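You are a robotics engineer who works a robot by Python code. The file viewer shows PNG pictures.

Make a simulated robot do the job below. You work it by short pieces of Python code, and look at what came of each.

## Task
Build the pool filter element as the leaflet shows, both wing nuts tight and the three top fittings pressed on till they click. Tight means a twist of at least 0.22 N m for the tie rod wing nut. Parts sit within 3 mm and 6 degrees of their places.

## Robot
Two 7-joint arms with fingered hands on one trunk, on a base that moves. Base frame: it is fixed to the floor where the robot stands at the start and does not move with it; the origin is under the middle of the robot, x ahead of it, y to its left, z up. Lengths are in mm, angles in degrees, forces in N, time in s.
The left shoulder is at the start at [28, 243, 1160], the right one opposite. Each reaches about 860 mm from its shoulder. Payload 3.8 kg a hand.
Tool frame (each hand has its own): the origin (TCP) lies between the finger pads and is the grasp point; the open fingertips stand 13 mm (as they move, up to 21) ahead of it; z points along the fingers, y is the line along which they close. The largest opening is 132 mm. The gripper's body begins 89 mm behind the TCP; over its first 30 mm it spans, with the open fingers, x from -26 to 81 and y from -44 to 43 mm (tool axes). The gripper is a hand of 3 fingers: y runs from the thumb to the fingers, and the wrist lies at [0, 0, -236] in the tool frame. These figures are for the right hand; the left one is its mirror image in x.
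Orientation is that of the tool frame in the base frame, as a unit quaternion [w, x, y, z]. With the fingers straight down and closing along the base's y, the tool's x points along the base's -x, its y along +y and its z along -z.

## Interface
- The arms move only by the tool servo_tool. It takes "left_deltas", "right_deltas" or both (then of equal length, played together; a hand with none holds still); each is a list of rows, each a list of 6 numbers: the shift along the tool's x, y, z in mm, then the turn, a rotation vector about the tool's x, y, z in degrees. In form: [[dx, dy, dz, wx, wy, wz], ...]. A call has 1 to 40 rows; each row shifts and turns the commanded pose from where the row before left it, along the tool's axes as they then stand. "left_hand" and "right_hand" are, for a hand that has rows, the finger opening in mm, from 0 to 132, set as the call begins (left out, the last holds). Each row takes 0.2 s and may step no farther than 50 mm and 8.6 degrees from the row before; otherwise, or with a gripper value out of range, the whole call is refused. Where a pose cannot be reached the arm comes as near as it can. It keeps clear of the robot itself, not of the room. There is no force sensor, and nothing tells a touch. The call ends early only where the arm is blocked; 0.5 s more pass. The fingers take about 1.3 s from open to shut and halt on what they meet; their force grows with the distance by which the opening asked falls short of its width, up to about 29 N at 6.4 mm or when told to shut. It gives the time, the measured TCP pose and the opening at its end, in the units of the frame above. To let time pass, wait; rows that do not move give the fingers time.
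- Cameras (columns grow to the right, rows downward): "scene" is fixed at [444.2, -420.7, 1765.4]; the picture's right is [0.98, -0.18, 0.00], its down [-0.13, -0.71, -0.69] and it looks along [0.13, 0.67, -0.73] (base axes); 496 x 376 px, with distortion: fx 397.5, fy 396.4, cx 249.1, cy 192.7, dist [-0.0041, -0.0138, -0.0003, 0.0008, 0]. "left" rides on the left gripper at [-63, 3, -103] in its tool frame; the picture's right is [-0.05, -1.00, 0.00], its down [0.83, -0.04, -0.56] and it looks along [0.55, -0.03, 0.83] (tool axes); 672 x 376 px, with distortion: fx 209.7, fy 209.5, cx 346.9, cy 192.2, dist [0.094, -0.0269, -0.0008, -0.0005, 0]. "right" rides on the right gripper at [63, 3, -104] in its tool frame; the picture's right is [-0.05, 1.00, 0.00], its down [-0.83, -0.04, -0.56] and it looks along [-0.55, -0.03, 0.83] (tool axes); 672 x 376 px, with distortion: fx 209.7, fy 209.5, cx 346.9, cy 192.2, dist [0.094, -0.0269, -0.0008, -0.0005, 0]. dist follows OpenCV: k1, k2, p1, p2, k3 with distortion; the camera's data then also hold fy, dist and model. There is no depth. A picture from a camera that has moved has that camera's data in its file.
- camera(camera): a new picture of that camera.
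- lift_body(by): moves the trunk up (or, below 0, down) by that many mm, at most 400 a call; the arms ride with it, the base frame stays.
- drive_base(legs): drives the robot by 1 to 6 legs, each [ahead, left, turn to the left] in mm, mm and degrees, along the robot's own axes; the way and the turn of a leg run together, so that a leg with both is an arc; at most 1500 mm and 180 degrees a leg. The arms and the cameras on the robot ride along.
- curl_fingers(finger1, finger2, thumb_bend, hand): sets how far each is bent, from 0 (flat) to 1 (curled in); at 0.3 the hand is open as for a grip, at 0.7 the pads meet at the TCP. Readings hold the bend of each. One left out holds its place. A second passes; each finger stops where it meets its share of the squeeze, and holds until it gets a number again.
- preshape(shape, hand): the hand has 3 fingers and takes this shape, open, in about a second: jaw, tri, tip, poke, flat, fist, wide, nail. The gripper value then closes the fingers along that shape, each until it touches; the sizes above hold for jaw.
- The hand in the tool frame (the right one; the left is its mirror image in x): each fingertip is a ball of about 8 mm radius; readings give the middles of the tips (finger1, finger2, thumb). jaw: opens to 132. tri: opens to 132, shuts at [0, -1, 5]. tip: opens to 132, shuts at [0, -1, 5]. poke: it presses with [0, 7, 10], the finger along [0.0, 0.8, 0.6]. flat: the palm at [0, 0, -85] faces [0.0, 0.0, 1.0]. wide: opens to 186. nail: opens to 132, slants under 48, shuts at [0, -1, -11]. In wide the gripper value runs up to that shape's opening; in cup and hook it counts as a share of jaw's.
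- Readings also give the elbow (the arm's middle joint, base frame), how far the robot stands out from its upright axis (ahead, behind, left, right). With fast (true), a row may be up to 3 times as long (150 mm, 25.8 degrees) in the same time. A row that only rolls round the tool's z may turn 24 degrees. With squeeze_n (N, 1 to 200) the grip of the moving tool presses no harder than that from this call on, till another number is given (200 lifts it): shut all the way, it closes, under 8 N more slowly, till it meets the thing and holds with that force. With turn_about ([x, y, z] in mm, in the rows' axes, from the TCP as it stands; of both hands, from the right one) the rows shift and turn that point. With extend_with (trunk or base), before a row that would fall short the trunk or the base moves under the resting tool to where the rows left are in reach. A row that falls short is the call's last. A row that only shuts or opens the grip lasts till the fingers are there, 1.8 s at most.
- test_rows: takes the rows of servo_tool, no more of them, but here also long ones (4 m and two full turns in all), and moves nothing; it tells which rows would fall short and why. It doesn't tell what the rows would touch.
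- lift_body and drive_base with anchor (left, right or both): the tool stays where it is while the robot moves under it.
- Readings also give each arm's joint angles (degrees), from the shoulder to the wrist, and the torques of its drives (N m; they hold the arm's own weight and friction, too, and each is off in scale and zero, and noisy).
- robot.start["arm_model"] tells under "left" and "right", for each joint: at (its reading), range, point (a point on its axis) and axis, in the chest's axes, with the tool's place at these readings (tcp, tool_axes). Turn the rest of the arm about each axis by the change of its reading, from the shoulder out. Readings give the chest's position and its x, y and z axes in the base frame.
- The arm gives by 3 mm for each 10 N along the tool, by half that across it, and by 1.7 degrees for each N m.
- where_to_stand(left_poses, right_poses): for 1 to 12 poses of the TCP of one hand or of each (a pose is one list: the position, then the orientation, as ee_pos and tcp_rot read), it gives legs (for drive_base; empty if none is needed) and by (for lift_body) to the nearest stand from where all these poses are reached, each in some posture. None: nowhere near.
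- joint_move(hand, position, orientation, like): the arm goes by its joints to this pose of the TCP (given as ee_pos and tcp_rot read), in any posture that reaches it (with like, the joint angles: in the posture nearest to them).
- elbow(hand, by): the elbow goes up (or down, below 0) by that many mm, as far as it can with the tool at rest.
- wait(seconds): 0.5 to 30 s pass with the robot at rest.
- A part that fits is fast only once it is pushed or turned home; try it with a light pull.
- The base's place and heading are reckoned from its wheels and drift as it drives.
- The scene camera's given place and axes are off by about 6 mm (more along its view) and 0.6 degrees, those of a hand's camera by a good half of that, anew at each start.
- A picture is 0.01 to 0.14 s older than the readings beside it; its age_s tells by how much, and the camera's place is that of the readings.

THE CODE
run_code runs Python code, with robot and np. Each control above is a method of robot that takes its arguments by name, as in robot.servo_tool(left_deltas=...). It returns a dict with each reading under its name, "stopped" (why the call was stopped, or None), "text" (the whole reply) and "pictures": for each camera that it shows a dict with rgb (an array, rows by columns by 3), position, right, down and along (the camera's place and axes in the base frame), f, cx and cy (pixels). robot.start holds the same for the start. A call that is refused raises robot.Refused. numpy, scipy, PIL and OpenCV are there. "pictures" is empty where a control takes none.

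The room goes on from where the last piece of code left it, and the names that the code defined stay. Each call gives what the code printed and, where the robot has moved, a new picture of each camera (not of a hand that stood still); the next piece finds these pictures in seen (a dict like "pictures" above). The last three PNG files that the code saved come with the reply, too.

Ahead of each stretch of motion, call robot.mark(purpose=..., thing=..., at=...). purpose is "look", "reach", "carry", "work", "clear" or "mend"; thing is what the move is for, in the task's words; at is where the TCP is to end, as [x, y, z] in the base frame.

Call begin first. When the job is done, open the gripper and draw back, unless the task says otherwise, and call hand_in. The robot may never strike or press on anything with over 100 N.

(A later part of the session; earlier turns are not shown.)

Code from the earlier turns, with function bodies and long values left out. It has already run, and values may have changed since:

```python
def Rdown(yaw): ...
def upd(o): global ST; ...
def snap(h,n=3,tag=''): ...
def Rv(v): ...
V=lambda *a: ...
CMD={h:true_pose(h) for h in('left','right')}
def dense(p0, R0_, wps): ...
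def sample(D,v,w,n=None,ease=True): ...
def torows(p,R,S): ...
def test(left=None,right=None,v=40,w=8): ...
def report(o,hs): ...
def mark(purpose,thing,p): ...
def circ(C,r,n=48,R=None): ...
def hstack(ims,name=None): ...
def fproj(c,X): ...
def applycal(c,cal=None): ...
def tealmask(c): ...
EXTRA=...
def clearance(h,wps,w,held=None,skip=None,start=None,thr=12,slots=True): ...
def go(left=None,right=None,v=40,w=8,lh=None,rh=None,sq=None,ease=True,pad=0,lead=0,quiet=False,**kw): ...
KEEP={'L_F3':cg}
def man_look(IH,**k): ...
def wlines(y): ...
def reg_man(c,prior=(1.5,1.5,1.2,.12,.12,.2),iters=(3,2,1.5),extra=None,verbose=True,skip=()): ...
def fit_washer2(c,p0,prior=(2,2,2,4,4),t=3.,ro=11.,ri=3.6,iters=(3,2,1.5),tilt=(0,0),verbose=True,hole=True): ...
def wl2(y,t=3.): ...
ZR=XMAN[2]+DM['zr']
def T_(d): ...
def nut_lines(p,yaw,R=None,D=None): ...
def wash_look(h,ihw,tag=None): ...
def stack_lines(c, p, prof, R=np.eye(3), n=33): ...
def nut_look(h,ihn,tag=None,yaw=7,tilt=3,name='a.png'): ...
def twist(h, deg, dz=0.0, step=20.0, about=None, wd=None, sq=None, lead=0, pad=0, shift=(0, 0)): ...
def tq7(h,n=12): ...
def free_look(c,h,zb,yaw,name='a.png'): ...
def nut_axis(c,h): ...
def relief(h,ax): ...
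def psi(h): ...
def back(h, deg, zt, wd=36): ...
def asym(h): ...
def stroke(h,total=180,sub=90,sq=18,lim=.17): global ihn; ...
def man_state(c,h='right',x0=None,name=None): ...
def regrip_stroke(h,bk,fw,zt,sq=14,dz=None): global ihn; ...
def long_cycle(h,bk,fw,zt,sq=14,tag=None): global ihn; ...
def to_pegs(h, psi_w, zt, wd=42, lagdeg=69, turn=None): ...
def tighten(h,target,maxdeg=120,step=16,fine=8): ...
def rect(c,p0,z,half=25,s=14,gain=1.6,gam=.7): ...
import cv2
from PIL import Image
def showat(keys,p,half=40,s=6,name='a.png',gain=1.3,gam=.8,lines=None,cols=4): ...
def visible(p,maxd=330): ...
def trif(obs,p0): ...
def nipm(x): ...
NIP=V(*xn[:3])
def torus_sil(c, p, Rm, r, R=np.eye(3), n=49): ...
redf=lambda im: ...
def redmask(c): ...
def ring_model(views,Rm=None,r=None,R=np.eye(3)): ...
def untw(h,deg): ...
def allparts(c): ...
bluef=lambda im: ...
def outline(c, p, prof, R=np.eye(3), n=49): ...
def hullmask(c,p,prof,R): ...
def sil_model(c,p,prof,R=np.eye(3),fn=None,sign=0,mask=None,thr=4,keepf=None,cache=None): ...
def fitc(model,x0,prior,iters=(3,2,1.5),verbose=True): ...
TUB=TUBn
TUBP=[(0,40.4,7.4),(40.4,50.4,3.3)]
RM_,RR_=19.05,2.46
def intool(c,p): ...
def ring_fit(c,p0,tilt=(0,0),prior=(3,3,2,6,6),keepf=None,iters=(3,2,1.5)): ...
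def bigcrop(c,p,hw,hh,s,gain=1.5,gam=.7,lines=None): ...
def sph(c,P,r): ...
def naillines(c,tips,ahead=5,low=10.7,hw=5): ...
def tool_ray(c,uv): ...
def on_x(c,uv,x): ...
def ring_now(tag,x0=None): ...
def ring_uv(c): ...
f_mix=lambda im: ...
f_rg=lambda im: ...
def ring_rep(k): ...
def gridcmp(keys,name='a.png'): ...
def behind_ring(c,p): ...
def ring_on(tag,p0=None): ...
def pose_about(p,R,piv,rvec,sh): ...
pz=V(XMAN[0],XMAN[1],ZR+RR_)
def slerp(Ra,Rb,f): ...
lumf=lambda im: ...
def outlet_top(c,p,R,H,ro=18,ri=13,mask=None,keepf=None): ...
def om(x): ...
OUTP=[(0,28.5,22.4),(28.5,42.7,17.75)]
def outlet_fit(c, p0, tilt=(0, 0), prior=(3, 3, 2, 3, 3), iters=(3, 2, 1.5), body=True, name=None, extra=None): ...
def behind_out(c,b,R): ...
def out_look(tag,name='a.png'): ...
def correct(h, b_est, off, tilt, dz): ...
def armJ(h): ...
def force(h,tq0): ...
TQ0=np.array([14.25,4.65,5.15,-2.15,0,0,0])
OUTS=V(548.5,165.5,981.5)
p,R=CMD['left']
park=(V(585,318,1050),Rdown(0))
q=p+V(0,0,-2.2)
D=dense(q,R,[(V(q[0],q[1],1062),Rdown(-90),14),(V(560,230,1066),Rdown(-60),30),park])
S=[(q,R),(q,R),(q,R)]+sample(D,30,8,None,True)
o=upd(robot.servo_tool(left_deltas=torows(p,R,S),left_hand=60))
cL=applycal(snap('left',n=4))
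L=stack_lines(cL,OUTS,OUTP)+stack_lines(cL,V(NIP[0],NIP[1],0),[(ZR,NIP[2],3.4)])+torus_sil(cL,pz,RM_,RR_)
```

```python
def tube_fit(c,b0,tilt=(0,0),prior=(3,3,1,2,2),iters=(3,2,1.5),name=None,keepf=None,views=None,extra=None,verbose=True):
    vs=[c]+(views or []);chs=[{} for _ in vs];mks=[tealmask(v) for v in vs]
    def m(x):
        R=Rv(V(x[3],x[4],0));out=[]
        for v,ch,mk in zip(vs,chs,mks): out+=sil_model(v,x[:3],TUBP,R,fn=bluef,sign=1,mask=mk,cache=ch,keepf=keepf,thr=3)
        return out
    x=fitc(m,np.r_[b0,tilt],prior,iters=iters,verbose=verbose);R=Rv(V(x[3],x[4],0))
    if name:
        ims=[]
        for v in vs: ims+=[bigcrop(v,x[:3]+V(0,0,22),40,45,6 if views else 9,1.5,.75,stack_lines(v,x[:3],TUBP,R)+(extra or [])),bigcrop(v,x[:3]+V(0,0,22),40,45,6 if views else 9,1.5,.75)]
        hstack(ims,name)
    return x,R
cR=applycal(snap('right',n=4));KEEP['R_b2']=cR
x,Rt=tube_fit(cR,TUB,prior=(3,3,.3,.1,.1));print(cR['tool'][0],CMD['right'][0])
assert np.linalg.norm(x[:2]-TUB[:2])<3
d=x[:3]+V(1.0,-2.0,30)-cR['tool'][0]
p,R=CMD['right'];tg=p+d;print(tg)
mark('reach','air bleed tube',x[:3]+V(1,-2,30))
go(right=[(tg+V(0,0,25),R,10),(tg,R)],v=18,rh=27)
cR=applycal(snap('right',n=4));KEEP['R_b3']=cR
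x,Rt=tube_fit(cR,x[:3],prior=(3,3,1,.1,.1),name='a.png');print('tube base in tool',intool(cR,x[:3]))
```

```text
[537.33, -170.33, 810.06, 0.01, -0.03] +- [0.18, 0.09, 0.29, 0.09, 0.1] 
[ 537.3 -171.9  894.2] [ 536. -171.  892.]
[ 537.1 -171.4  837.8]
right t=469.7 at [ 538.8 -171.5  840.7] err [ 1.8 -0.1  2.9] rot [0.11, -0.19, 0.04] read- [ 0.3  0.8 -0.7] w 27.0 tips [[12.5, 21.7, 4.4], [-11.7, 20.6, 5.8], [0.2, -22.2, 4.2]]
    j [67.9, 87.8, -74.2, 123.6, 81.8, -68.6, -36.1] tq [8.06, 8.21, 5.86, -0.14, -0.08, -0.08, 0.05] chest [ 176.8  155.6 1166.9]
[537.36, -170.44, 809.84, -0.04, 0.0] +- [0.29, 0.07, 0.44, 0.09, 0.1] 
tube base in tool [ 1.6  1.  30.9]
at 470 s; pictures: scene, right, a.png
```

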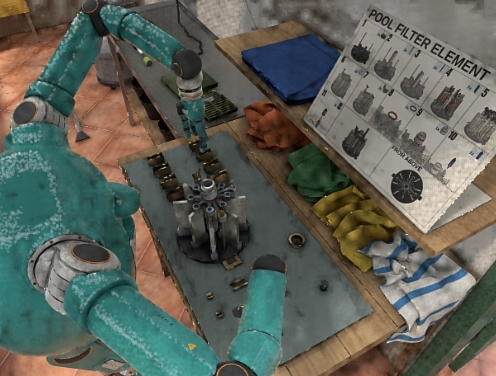

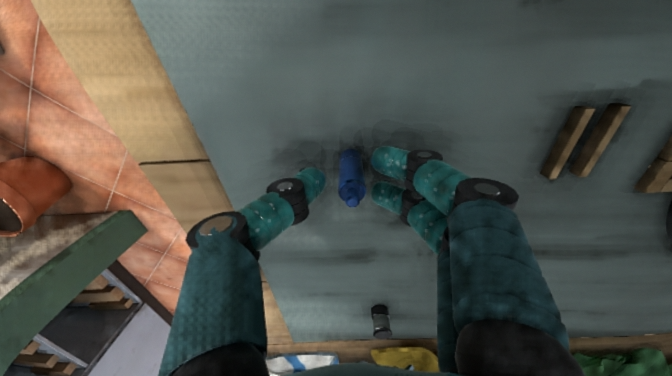

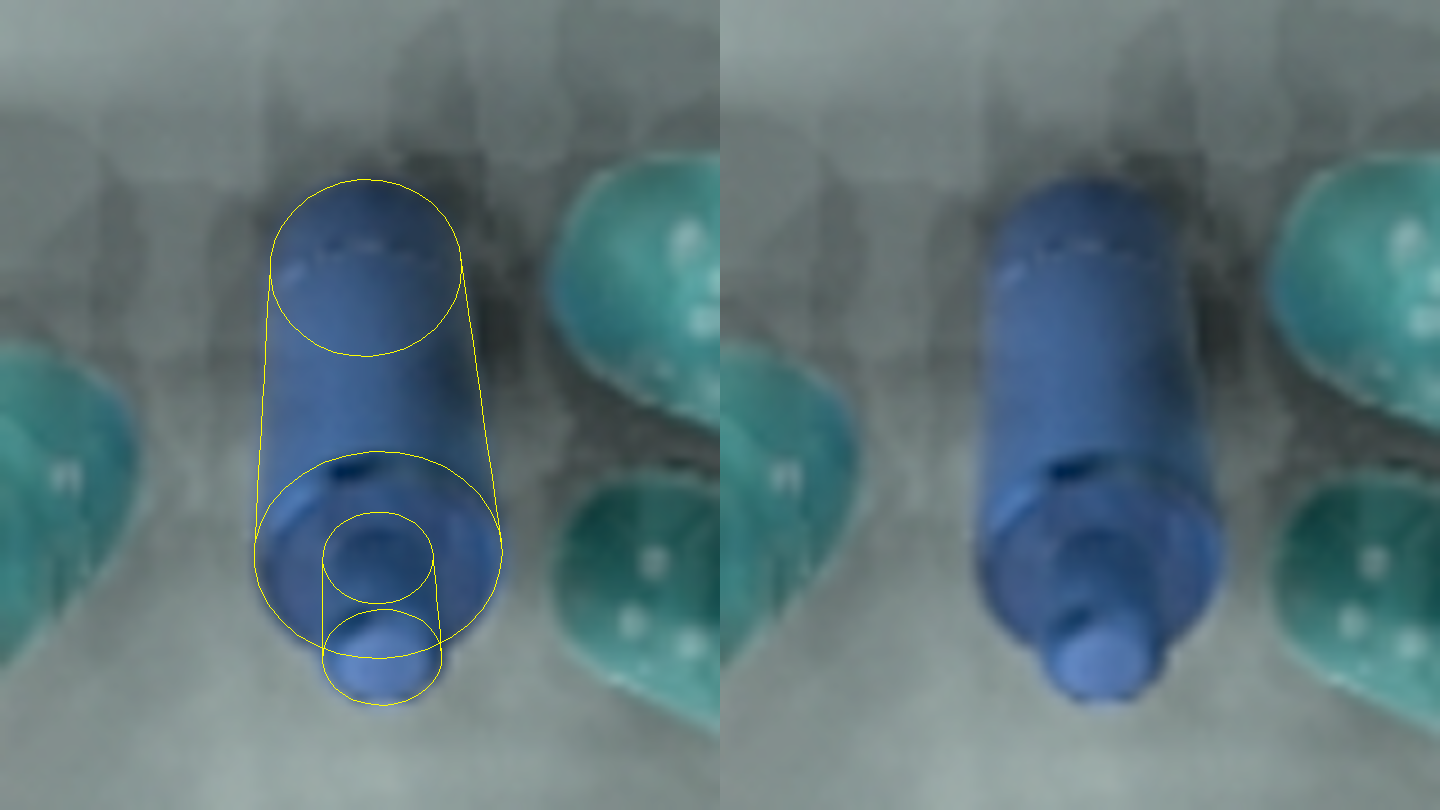

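```python
p,R=CMD['right']
go(right=[(p+V(-.3,-1.5,0),R)],v=3,rh=0,sq=7,pad=3)
cR=applycal(snap('right',n=4));KEEP['R_b4']=cR
x,Rt=tube_fit(cR,x[:3],prior=(3,3,1,4,4),name='a.png');print('tube base in tool',intool(cR,x[:3]),'top',intool(cR,x[:3]+Rt[:,2]*50.4))
```

```text
right t=470.9 at [ 538.4 -173.3  840.7] err [ 1.6 -0.4  2.8] rot [0.1, -0.24, 0.15] read- [0.1 1.5 1.7] w 5.0 tips [[12.1, 11.6, 6.6], [-12.4, 8.4, 6.5], [-0.4, -14.1, 4.5]]
    j [67.8, 88.0, -74.2, 123.7, 81.8, -68.5, -36.3] tq [8.28, 8.41, 5.96, -0.21, -0.1, -0.26, 0.05] chest [ 176.9  155.7 1166.9]
[537.5, -171.38, 810.38, 1.06, 0.01] +- [0.45, 0.19, 0.95, 0.27, 0.57] 
tube base in tool [ 1.   1.9 30.3] top [  0.8   1.  -20.1]
at 471 s; pictures: scene, right, a.png
```

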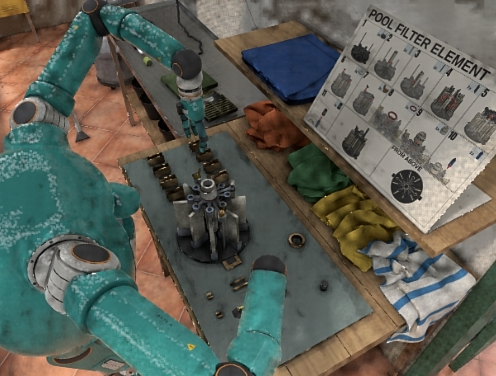

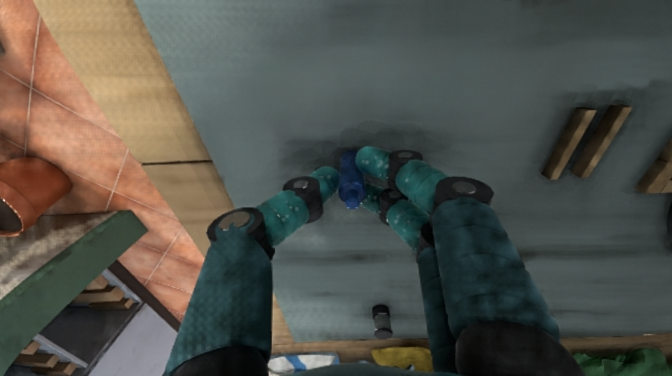

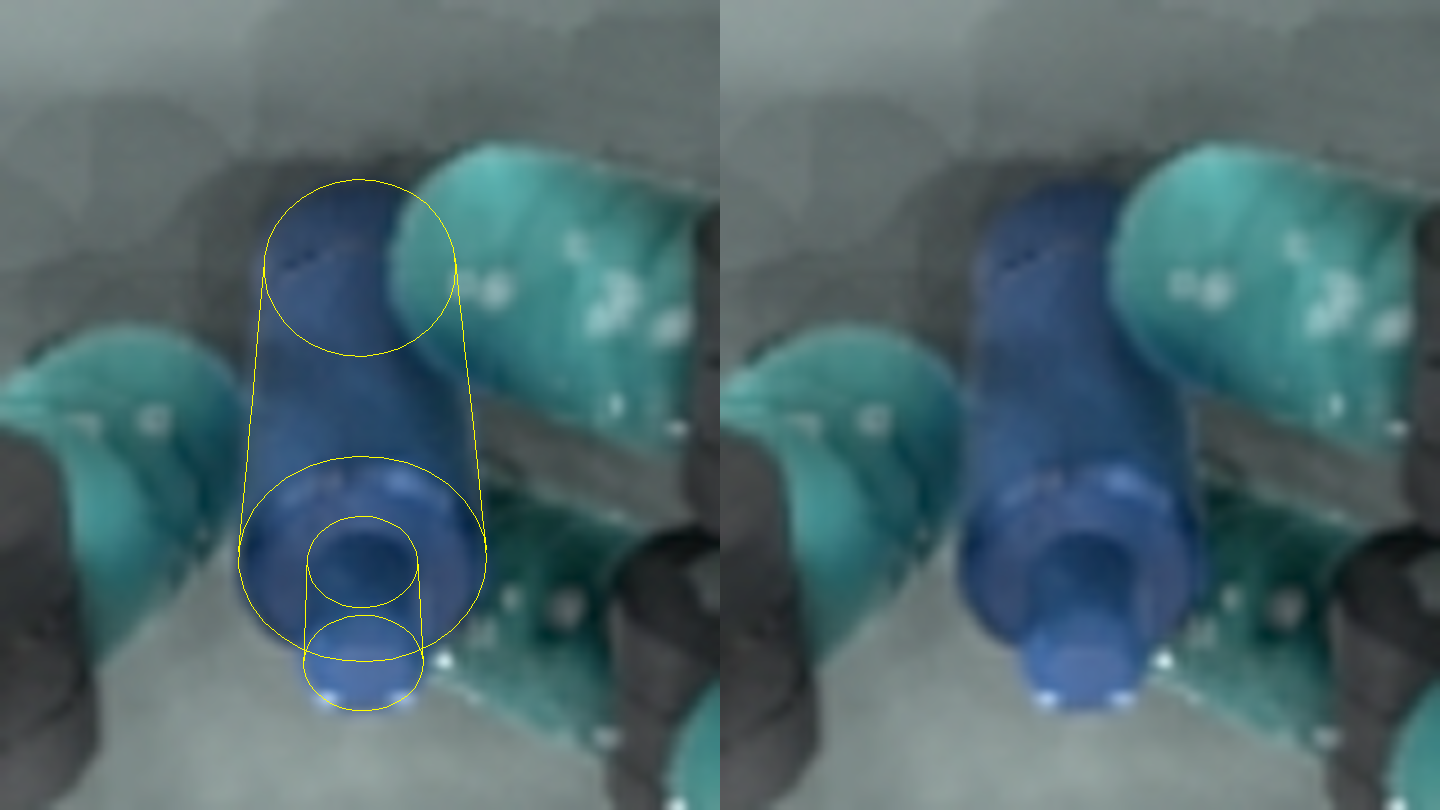

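```python
ih_tub=intool(cR,x[:3])
EXTRA.pop('tube',None)
EXTRA['outlet']=(V(548.4,165.3,0),22.5,978,1025.5);EXTRA['nutR']=(V(548.8,85.2,0),17,978,1002.5);EXTRA['nutL']=(V(546.9,245.5,0),17,978,1002.5);EXTRA['man']=(V(548.3,165.2,0),91,960,977.6)
p,R=CMD['right']
wr=[(p+V(0,0,30),R,15),(V(600,-30,1030),R,60),(V(618,150,1031),R,8),(V(618.2,164.2,1022),R)]
clearance('right',wr,8,thr=40);test(right=wr)
mark('carry','air bleed tube',V(619.4,164,1008))
go(right=wr,v=32)
def behind_stack(c,items):
    Hs=sum([hullmask(c,b,pr,R) for b,pr,R in items],[])
    def f(X):
        U=fproj(c,X);return np.array([max(cv2.pointPolygonTest(H,(float(u[0]),float(u[1])),True) for H in Hs) for u in U])>-3
    return f
OUTS=V(548.4,165.4,982.3)
nipl=[circ(NIP,3.4,25),circ(V(NIP[0],NIP[1],ZR),8,33)]
def tube_look(tag,name='a.png',tilt0=(0,0)):
    c=applycal(snap('right',n=4));KEEP['R_'+tag]=c;l=applycal(snap('left',n=4));KEEP['L_'+tag]=l
    b=c['tool'][0]+c['tool'][1]@ih_tub
    for v in (c,l): reg_man(v,extra=behind_stack(v,[(OUTS,OUTP,np.eye(3)),(b,TUBP,np.eye(3))]),skip=('sp','si'))
    b=b+c['dv'][:3]
    x1,_=tube_fit(c,b,tilt0,prior=(3,3,1,3,3))
    x,R=tube_fit(c,x1[:3],x1[3:],prior=(2,2,1.5,3,3),views=[l],name=name,extra=nipl)
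    print('base off nipple top',np.round(x[:3]-NIP,2),'tilt',np.round(x[3:],1),'in tool',intool(c,x[:3]-c['dv'][:3]))
    return c,l,x
cR,cL,x=tube_look('b5')
```

```text
clear: {'hand-outlet': 26.8, 'hand-man': 31.2, 'hand-nutR': 31.6, 'hand-F2': 35.1, 'hand-N2': 38.0}
13 rows: every row is in reach
right fingertips at the last pose, as now bent (base frame): [[525.0, 352.0, 1019.0], [549.0, 355.0, 1019.0], [544.0, 331.0, 1021.0]]
right t=474.5 at [ 619.7  163.5 1023.3] err [ 1.5 -0.7  1.3] rot [0.02, -0.16, 0.03] read- [-0.7  0.2  1.9] w 4.2 tips [[11.6, 11.7, 4.7], [-11.8, 8.1, 4.4], [0.2, -11.6, 4.1]]
    j [106.9, 36.0, -69.3, 92.7, 98.5, -95.3, -9.7] tq [14.46, 5.83, 7.2, -1.16, -0.05, -0.06, -0.02] chest [ 179.1  156.2 1164.1]
reg_man right [0.52, 0.8, 2.37, -0.02, 0.02, 0.26]
reg_man left [-0.24, 0.69, 1.04, -0.05, -0.02, 0.07]
[620.18, 166.88, 995.21, -1.27, -1.15] +- [0.64, 0.21, 0.89, 0.36, 0.76] 
[619.76, 166.62, 996.74, -1.53, -1.94] +- [0.12, 0.2, 0.18, 0.34, 0.25] 
base off nipple top [1.3 0.7 8.7] tilt [-1.5 -1.9] in tool [ 0.5  2.3 28.9]
at 475 s; pictures: scene, right, a.png
```

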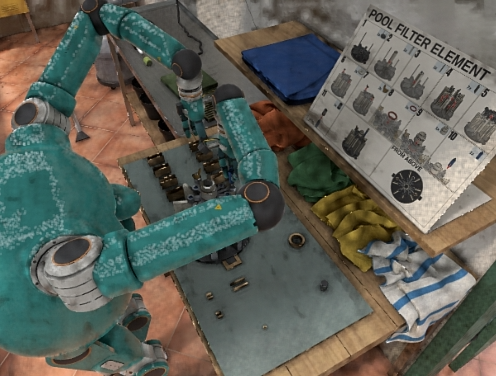

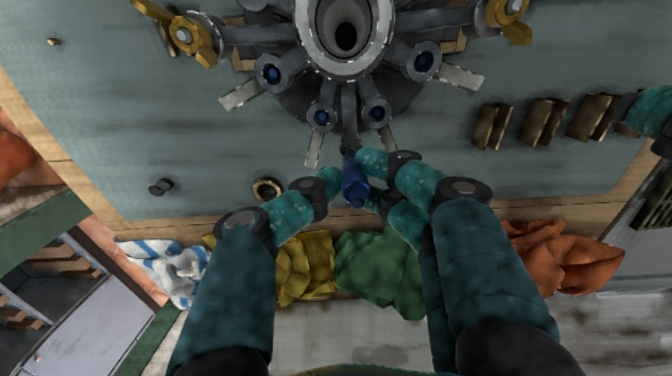

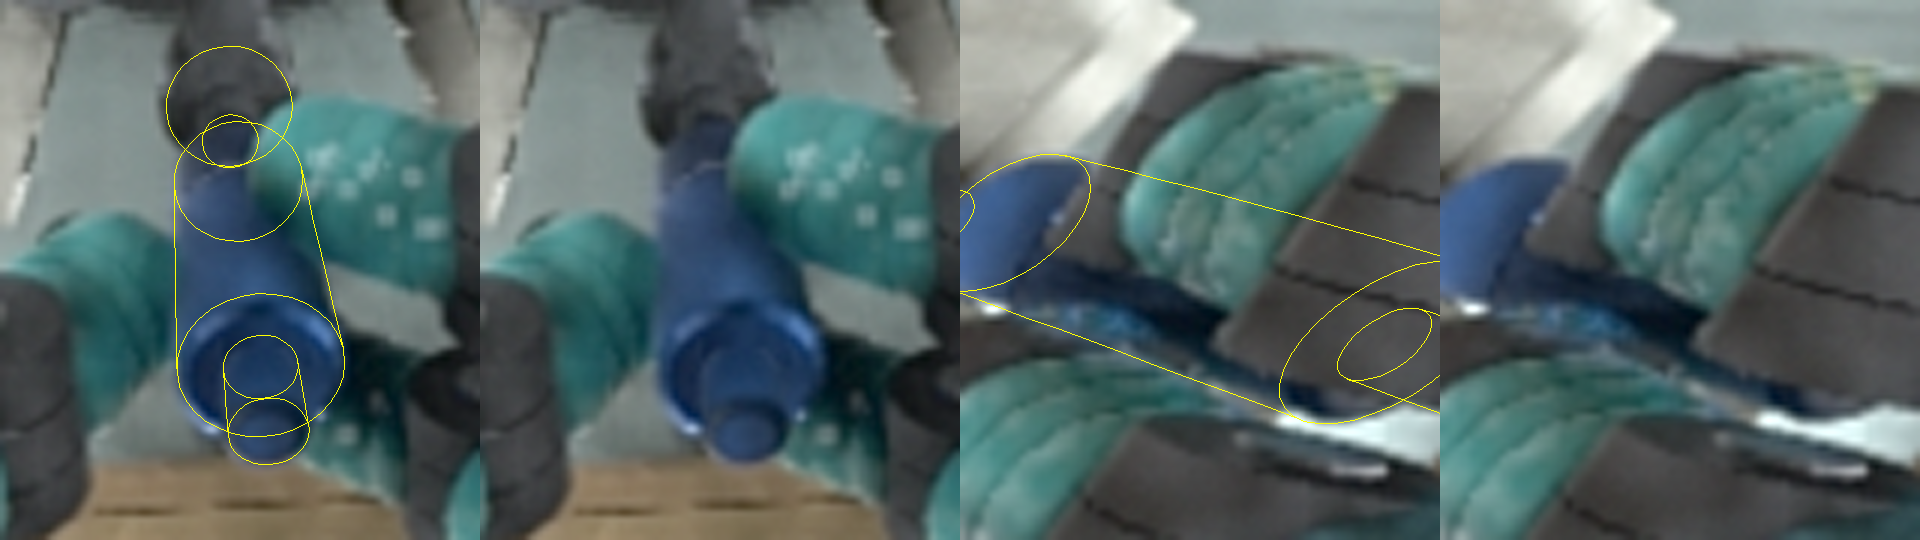

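```python
def tube_fit2(c,l,b0,tilt=(0,0),prior=(2,2,1.5,3,3),iters=(3,2,1.5),name='a.png',vis=6,extra=nipl):
    ch1,ch2={},{};m1,m2=tealmask(c),tealmask(l)
    def m(x):
        R=Rv(V(x[3],x[4],0))
        out=sil_model(c,x[:3],TUBP,R,fn=bluef,sign=1,mask=m1,cache=ch1,thr=2.5)
        out+=sil_model(l,x[:3],TUBP[:1],R,fn=bluef,sign=1,mask=m2,cache=ch2,thr=3,keepf=lambda L:L[:,2]<b0[2]+vis)
        return out
    x=fitc(m,np.r_[b0,tilt],prior,iters=iters);R=Rv(V(x[3],x[4],0))
    top=np.hstack([np.array(bigcrop(c,x[:3]+V(0,0,18),45,45,9,1.7,.7,L)) for L in (stack_lines(c,x[:3],TUBP,R)+extra,None)])
    bot=np.hstack([np.array(bigcrop(l,x[:3]+V(0,0,-3),45,30,9,1.5,.75,L)) for L in (stack_lines(l,x[:3],TUBP,R)+extra,None)])
    Image.fromarray(np.vstack([top,bot])).save(name)
    print('base off nipple top',np.round(x[:3]-NIP,2),'tilt',np.round(x[3:],1),'in tool',intool(c,x[:3]-c['dv'][:3]));return x
x=tube_fit2(cR,cL,V(619.5,166.6,995.3),(-1.4,-1))
```

```text
[619.73, 166.79, 997.26, -1.35, -2.51] +- [0.12, 0.19, 0.27, 0.33, 0.34] 
base off nipple top [1.3 0.9 9.3] tilt [-1.3 -2.5] in tool [ 0.6  2.5 28.4]
at 475 s; pictures: a.png
```

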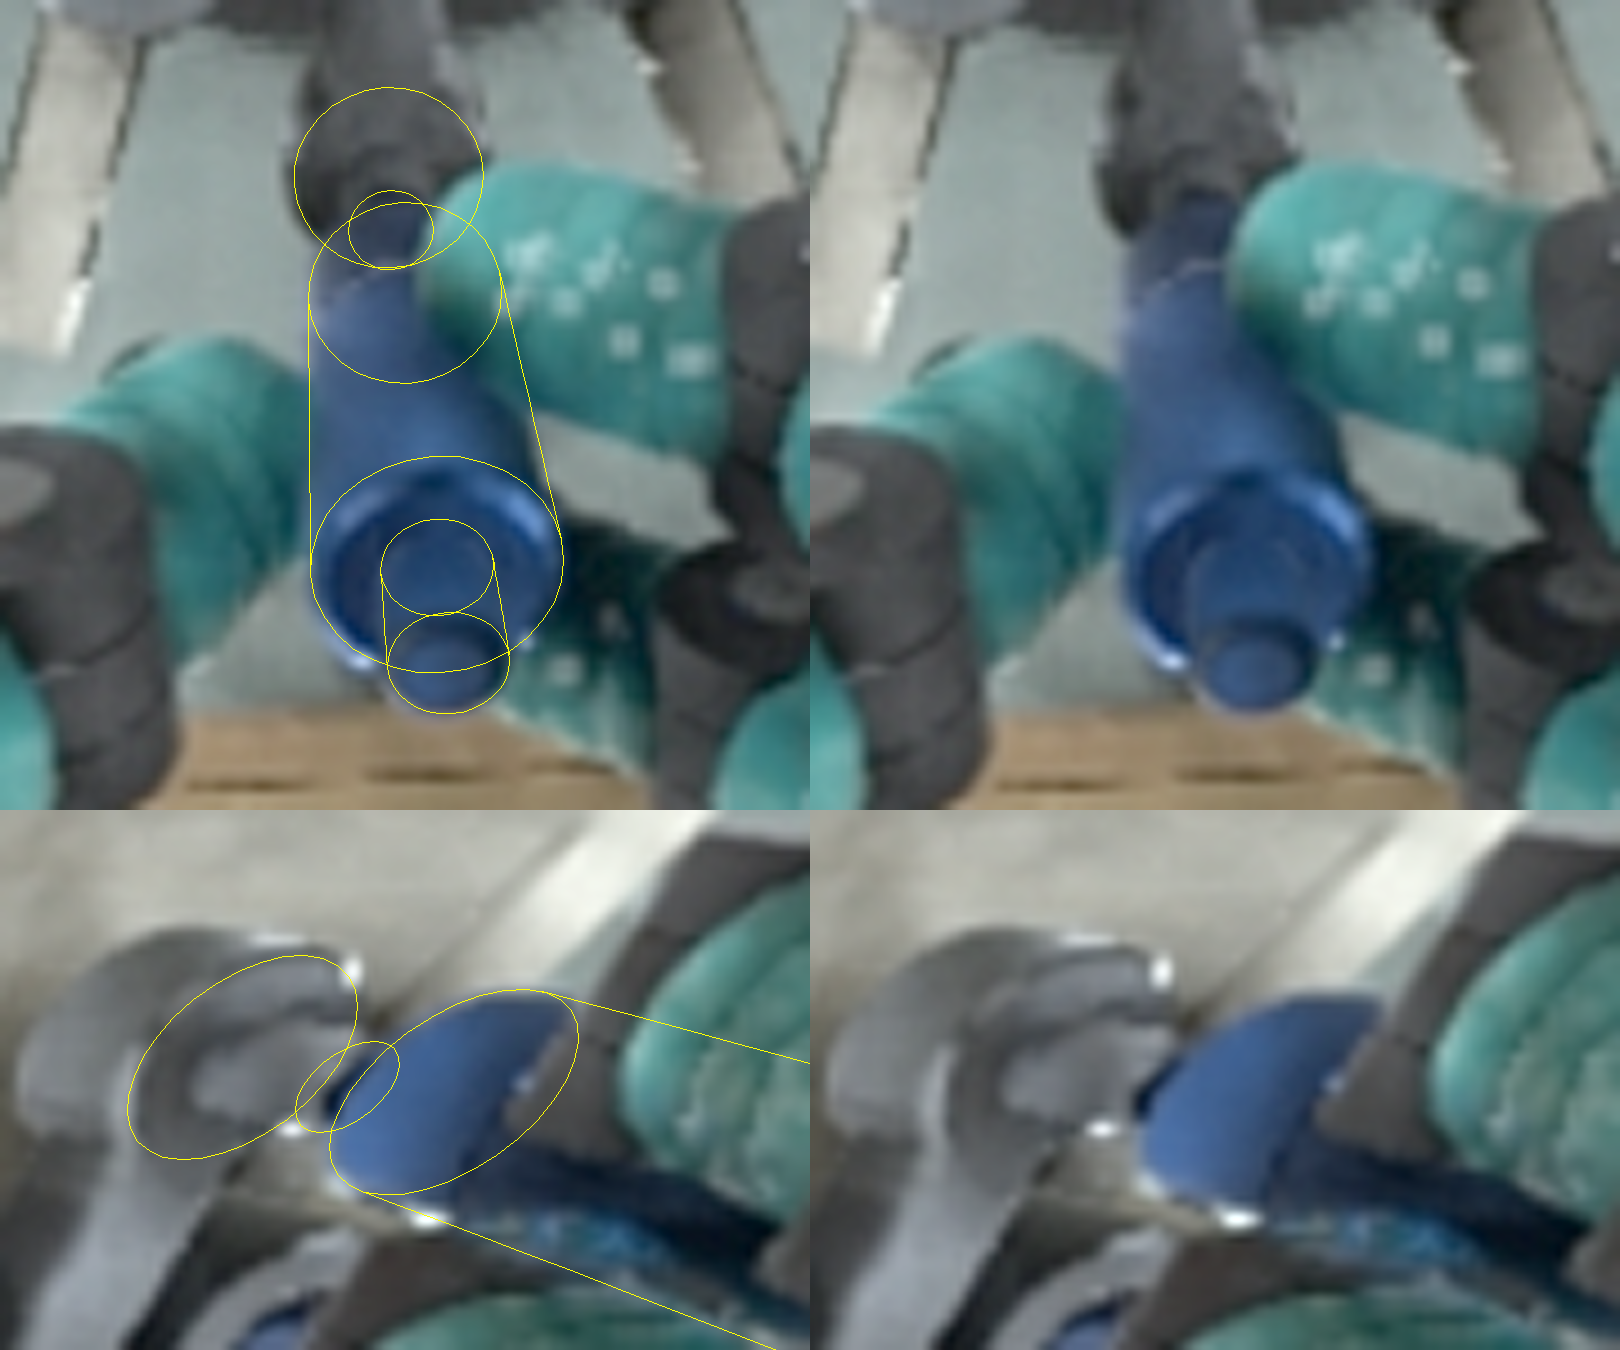

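```python
ih_tub=intool(cR,x[:3]-cR['dv'][:3])+V(0,0,.6)
q=correct('right',x[:3]-cR['dv'][:3],(1.4,.9),(-1.3,-2.0),5.5)
go(right=[q],v=3,w=2)
def tube_look(tag,tilt0=(0,0),b0=None):
    c=applycal(snap('right',n=4));KEEP['R_'+tag]=c;l=applycal(snap('left',n=4));KEEP['L_'+tag]=l
    b=c['tool'][0]+c['tool'][1]@ih_tub
    for v in (c,l): reg_man(v,extra=behind_stack(v,[(OUTS,OUTP,np.eye(3)),(b,TUBP,np.eye(3))]),skip=('sp','si'))
    b=b+c['dv'][:3] if b0 is None else b0
    x1,_=tube_fit(c,b,tilt0,prior=(3,3,.7,3,3))
    return c,l,tube_fit2(c,l,x1[:3],x1[3:])
cR,cL,x=tube_look('b6')
```

```text
right t=475.3 at [ 617.2  162.  1018.6] err [-0.6 -0.7  2.1] rot [-0.09, -0.03, 0.07] read- [1.2 0.  0.2] w 4.2 tips [[11.6, 11.7, 4.7], [-11.8, 8.1, 4.4], [0.2, -11.6, 4.1]]
    j [105.6, 36.4, -68.8, 92.1, 99.5, -94.9, -10.8] tq [14.8, 5.74, 7.27, -0.91, 0.04, -0.14, 0.01] chest [ 179.1  156.2 1164.1]
reg_man right [1.96, 0.73, 2.02, 0.02, 0.0, 0.06]
reg_man left [-0.08, 0.87, 1.19, -0.03, -0.01, 0.1]
[617.88, 165.68, 991.76, -0.02, -0.31] +- [0.54, 0.25, 0.69, 0.38, 0.64] 
[617.83, 165.72, 991.4, 0.03, 0.07] +- [0.13, 0.2, 0.27, 0.33, 0.35] 
base off nipple top [-0.6 -0.2  3.4] tilt [0.  0.1] in tool [ 0.4  2.4 29.3]
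at 475 s; pictures: scene, right, a.png
```

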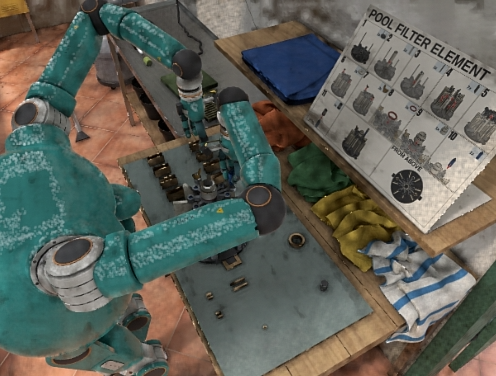

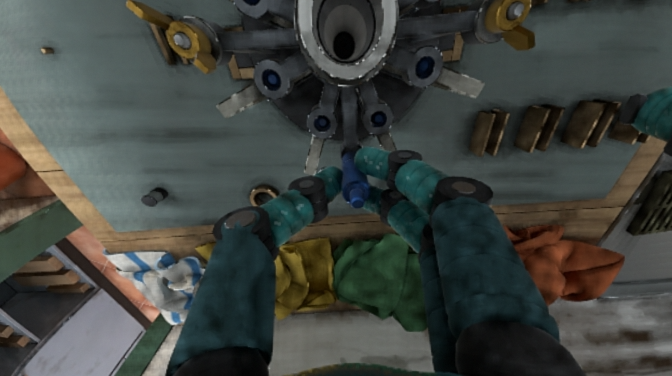

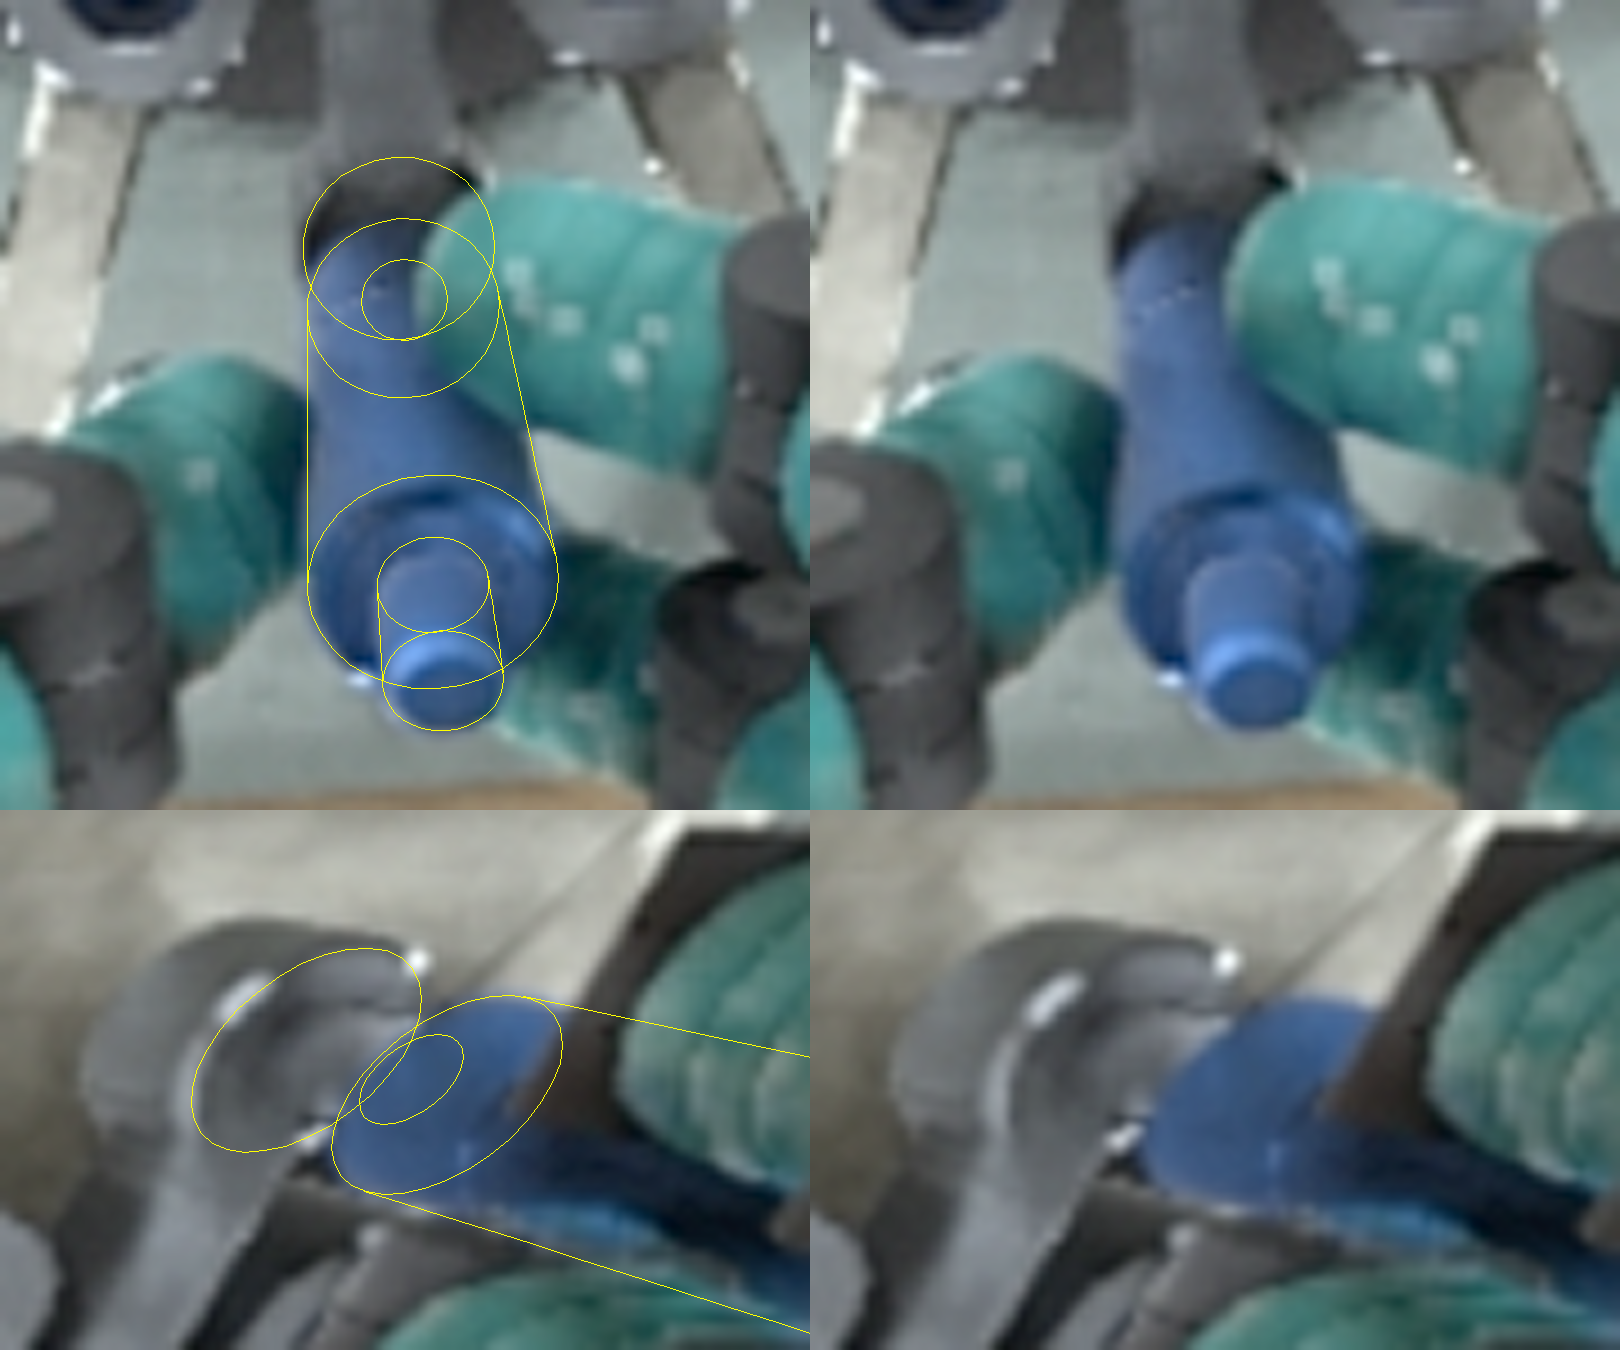

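```python
TQR=np.array([14.65,5.8,7.25,-1.0,0,-.1,0])
p,R=CMD['right']
go(right=[(p+V(.5,.2,-1.5),R,1),(p+V(.5,.2,-8),R)],v=3)
print('force',force('right',TQR))
cR,cL,x=tube_look('b7')
```

```text
right t=476.3 at [ 618.9  161.7 1011.7] err [ 0.6 -1.2  3.3] rot [-0.16, -0.16, 0.06] read- [-0.4 -0.1  0.7] w 3.0 tips [[12.6, 9.9, 5.1], [-11.1, 7.5, 4.6], [-0.9, -8.2, 3.0]]
    j [104.9, 36.1, -69.1, 92.2, 98.8, -94.3, -10.8] tq [14.72, 5.5, 7.07, -1.14, 0.06, -0.09, -0.01] chest [ 179.1  156.2 1164.1]
force [ 0.1 -0.2  0.3]
reg_man right [0.91, 1.47, 0.86, -0.0, -0.01, 0.05]
reg_man left [-0.29, 0.86, 1.26, -0.05, 0.0, 0.18]
[618.65, 165.64, 983.73, -3.23, 0.13] +- [0.52, 0.26, 0.67, 0.44, 0.68] 
[619.07, 165.52, 984.56, -3.4, -1.11] +- [0.14, 0.24, 0.3, 0.42, 0.47] 
base off nipple top [ 0.7 -0.4 -3.4] tilt [-3.4 -1.1] in tool [-0.2  1.8 28. ]
at 476 s; pictures: scene, right, a.png
```

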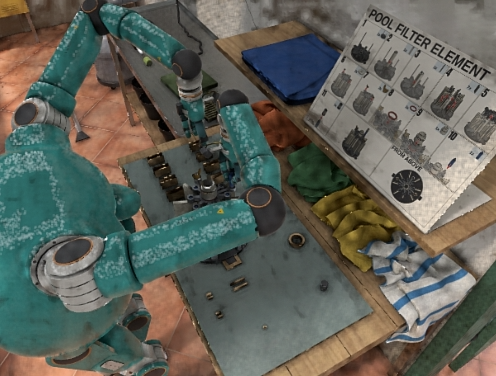

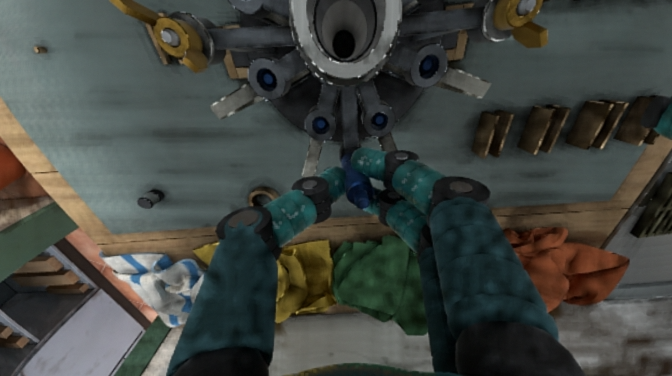

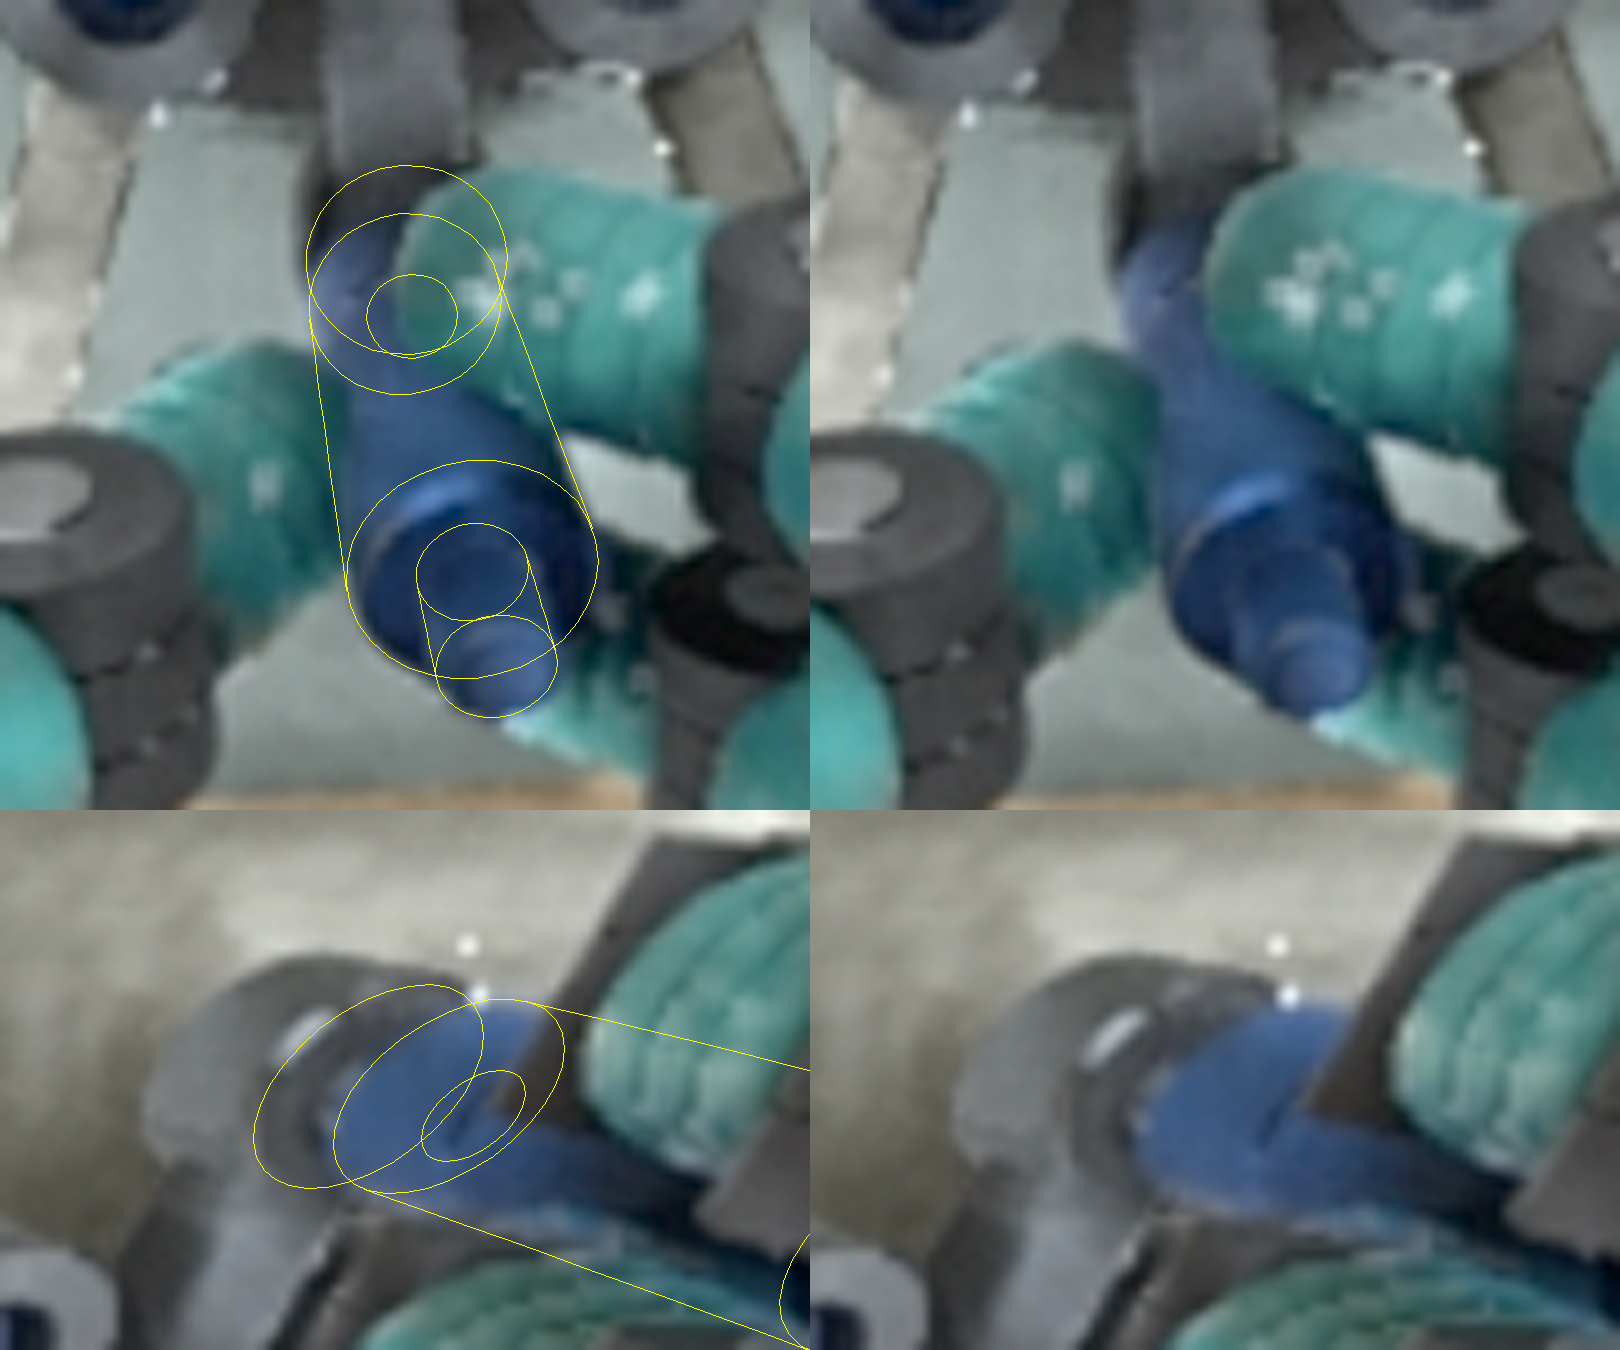

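```python
p,R=CMD['right']
mark('work','air bleed tube',V(619,162,1003))
go(right=[(p+V(0,-1.0,-3),R,1),(p+V(0,-1.0,-9),R)],v=3,sq=10)
print('force',force('right',TQR))
ih_tub=V(0,2,28.5)
cR,cL,x=tube_look('b8',b0=V(NIP[0],NIP[1],979))
print('base above boss',x[2]-ZR)
```

```text
right t=477.6 at [ 618.4  162.5 1005.3] err [0.1 0.6 5.9] rot [0.06, -0.15, 0.13] read- [-0.8  1.2  0.6] w 0.7 tips [[11.8, 8.3, 5.2], [-12.0, 3.4, 2.6], [0.2, -3.7, 0.7]]
    j [104.1, 36.2, -69.3, 92.5, 98.2, -93.8, -10.9] tq [11.44, 4.83, 4.01, -1.1, -0.41, -0.04, -0.01] chest [ 178.5  155.7 1163.2]
force [-1.4 -0.2  9.1]
reg_man right [0.81, 0.31, 1.26, 0.07, 0.01, 0.08]
reg_man left [-0.18, 0.53, 1.25, -0.04, -0.01, 0.1]
[617.87, 164.99, 978.98, -0.38, 0.1] +- [0.64, 0.25, 0.7, 2.92, 3.0] 
[619.15, 164.86, 976.57, -1.66, -2.52] +- [0.17, 0.21, 0.4, 2.77, 2.57] 
base off nipple top [  0.7  -1.1 -11.4] tilt [-1.7 -2.5] in tool [-1.   1.4 30. ]
base above boss -1.057483881930807
at 478 s; pictures: scene, right, a.png
```

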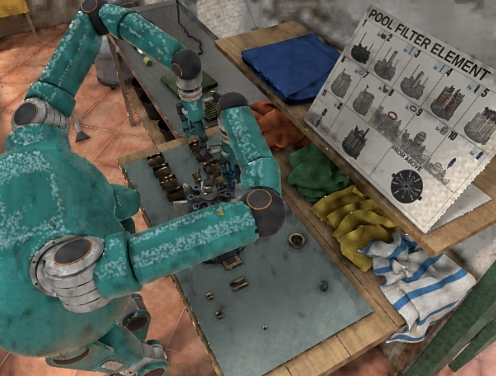

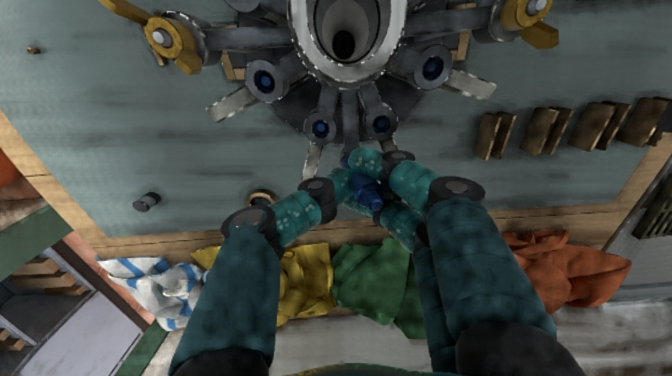

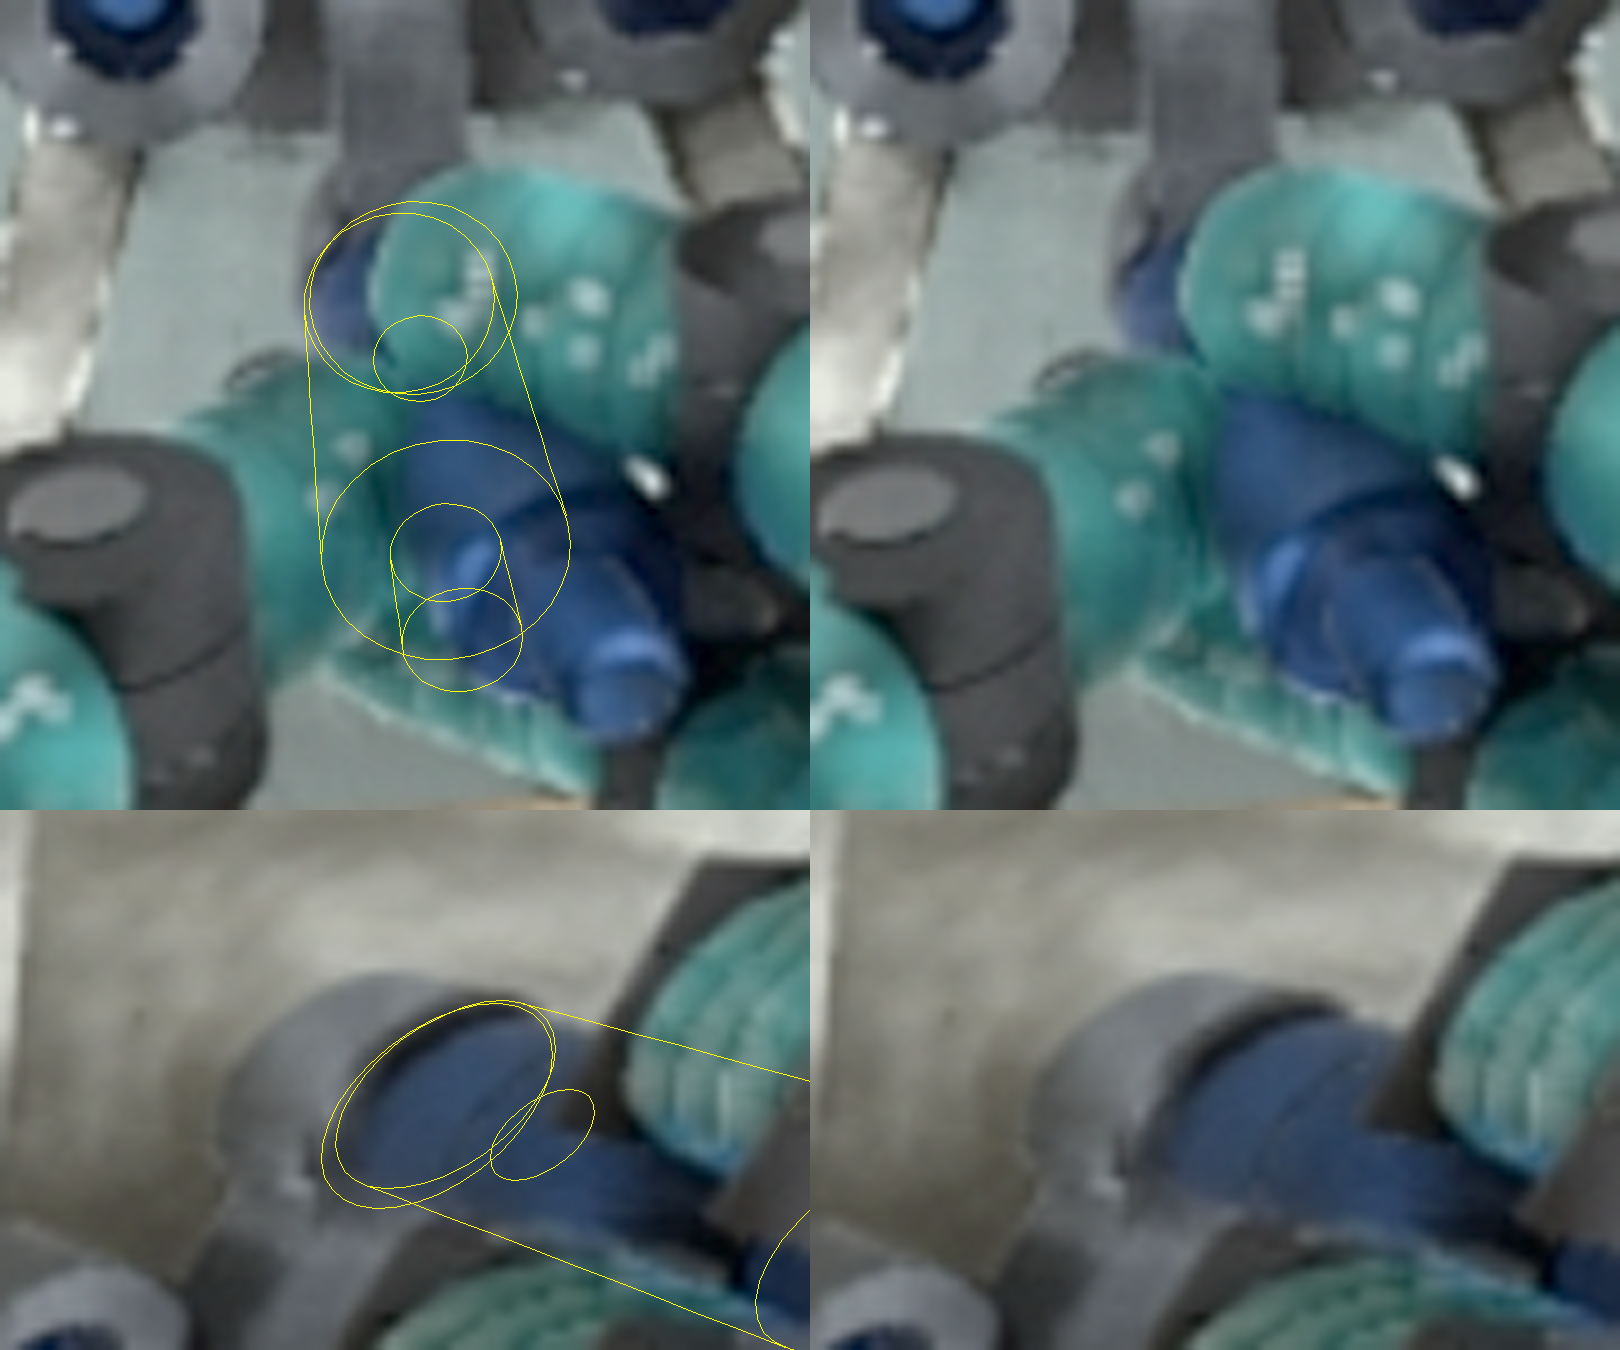

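```python
c=cR;l=cL
b=c['tool'][0]+c['tool'][1]@ih_tub
x1,R1=tube_fit(c,V(618.6,165.0,979.5),(-12,0),prior=(1,1,1,4,4),iters=(4,2,1.5))
x=tube_fit2(c,l,x1[:3],x1[3:],prior=(1,1,1.2,3,3))
Rt=Rv(V(x[3],x[4],0));print('base above boss',x[2]-ZR,'axis at grip, in tool',intool(c,x[:3]+Rt[:,2]*22-c['dv'][:3]),'top',np.round(x[:3]+Rt[:,2]*50.4-NIP,1))
```

```text
[618.07, 164.35, 979.32, -12.62, 0.99] +- [0.65, 0.38, 0.94, 0.66, 1.16] 
[618.8, 164.33, 977.36, -13.14, 1.88] +- [0.14, 0.22, 0.34, 0.51, 0.8] 
base off nipple top [  0.4  -1.6 -10.6] tilt [-13.1   1.9] in tool [-0.6  0.9 29.2]
base above boss -0.2681574978057597 axis at grip, in tool [-0.6  6.4  7.9] top [ 2.   9.9 38.4]
at 478 s; pictures: a.png
```

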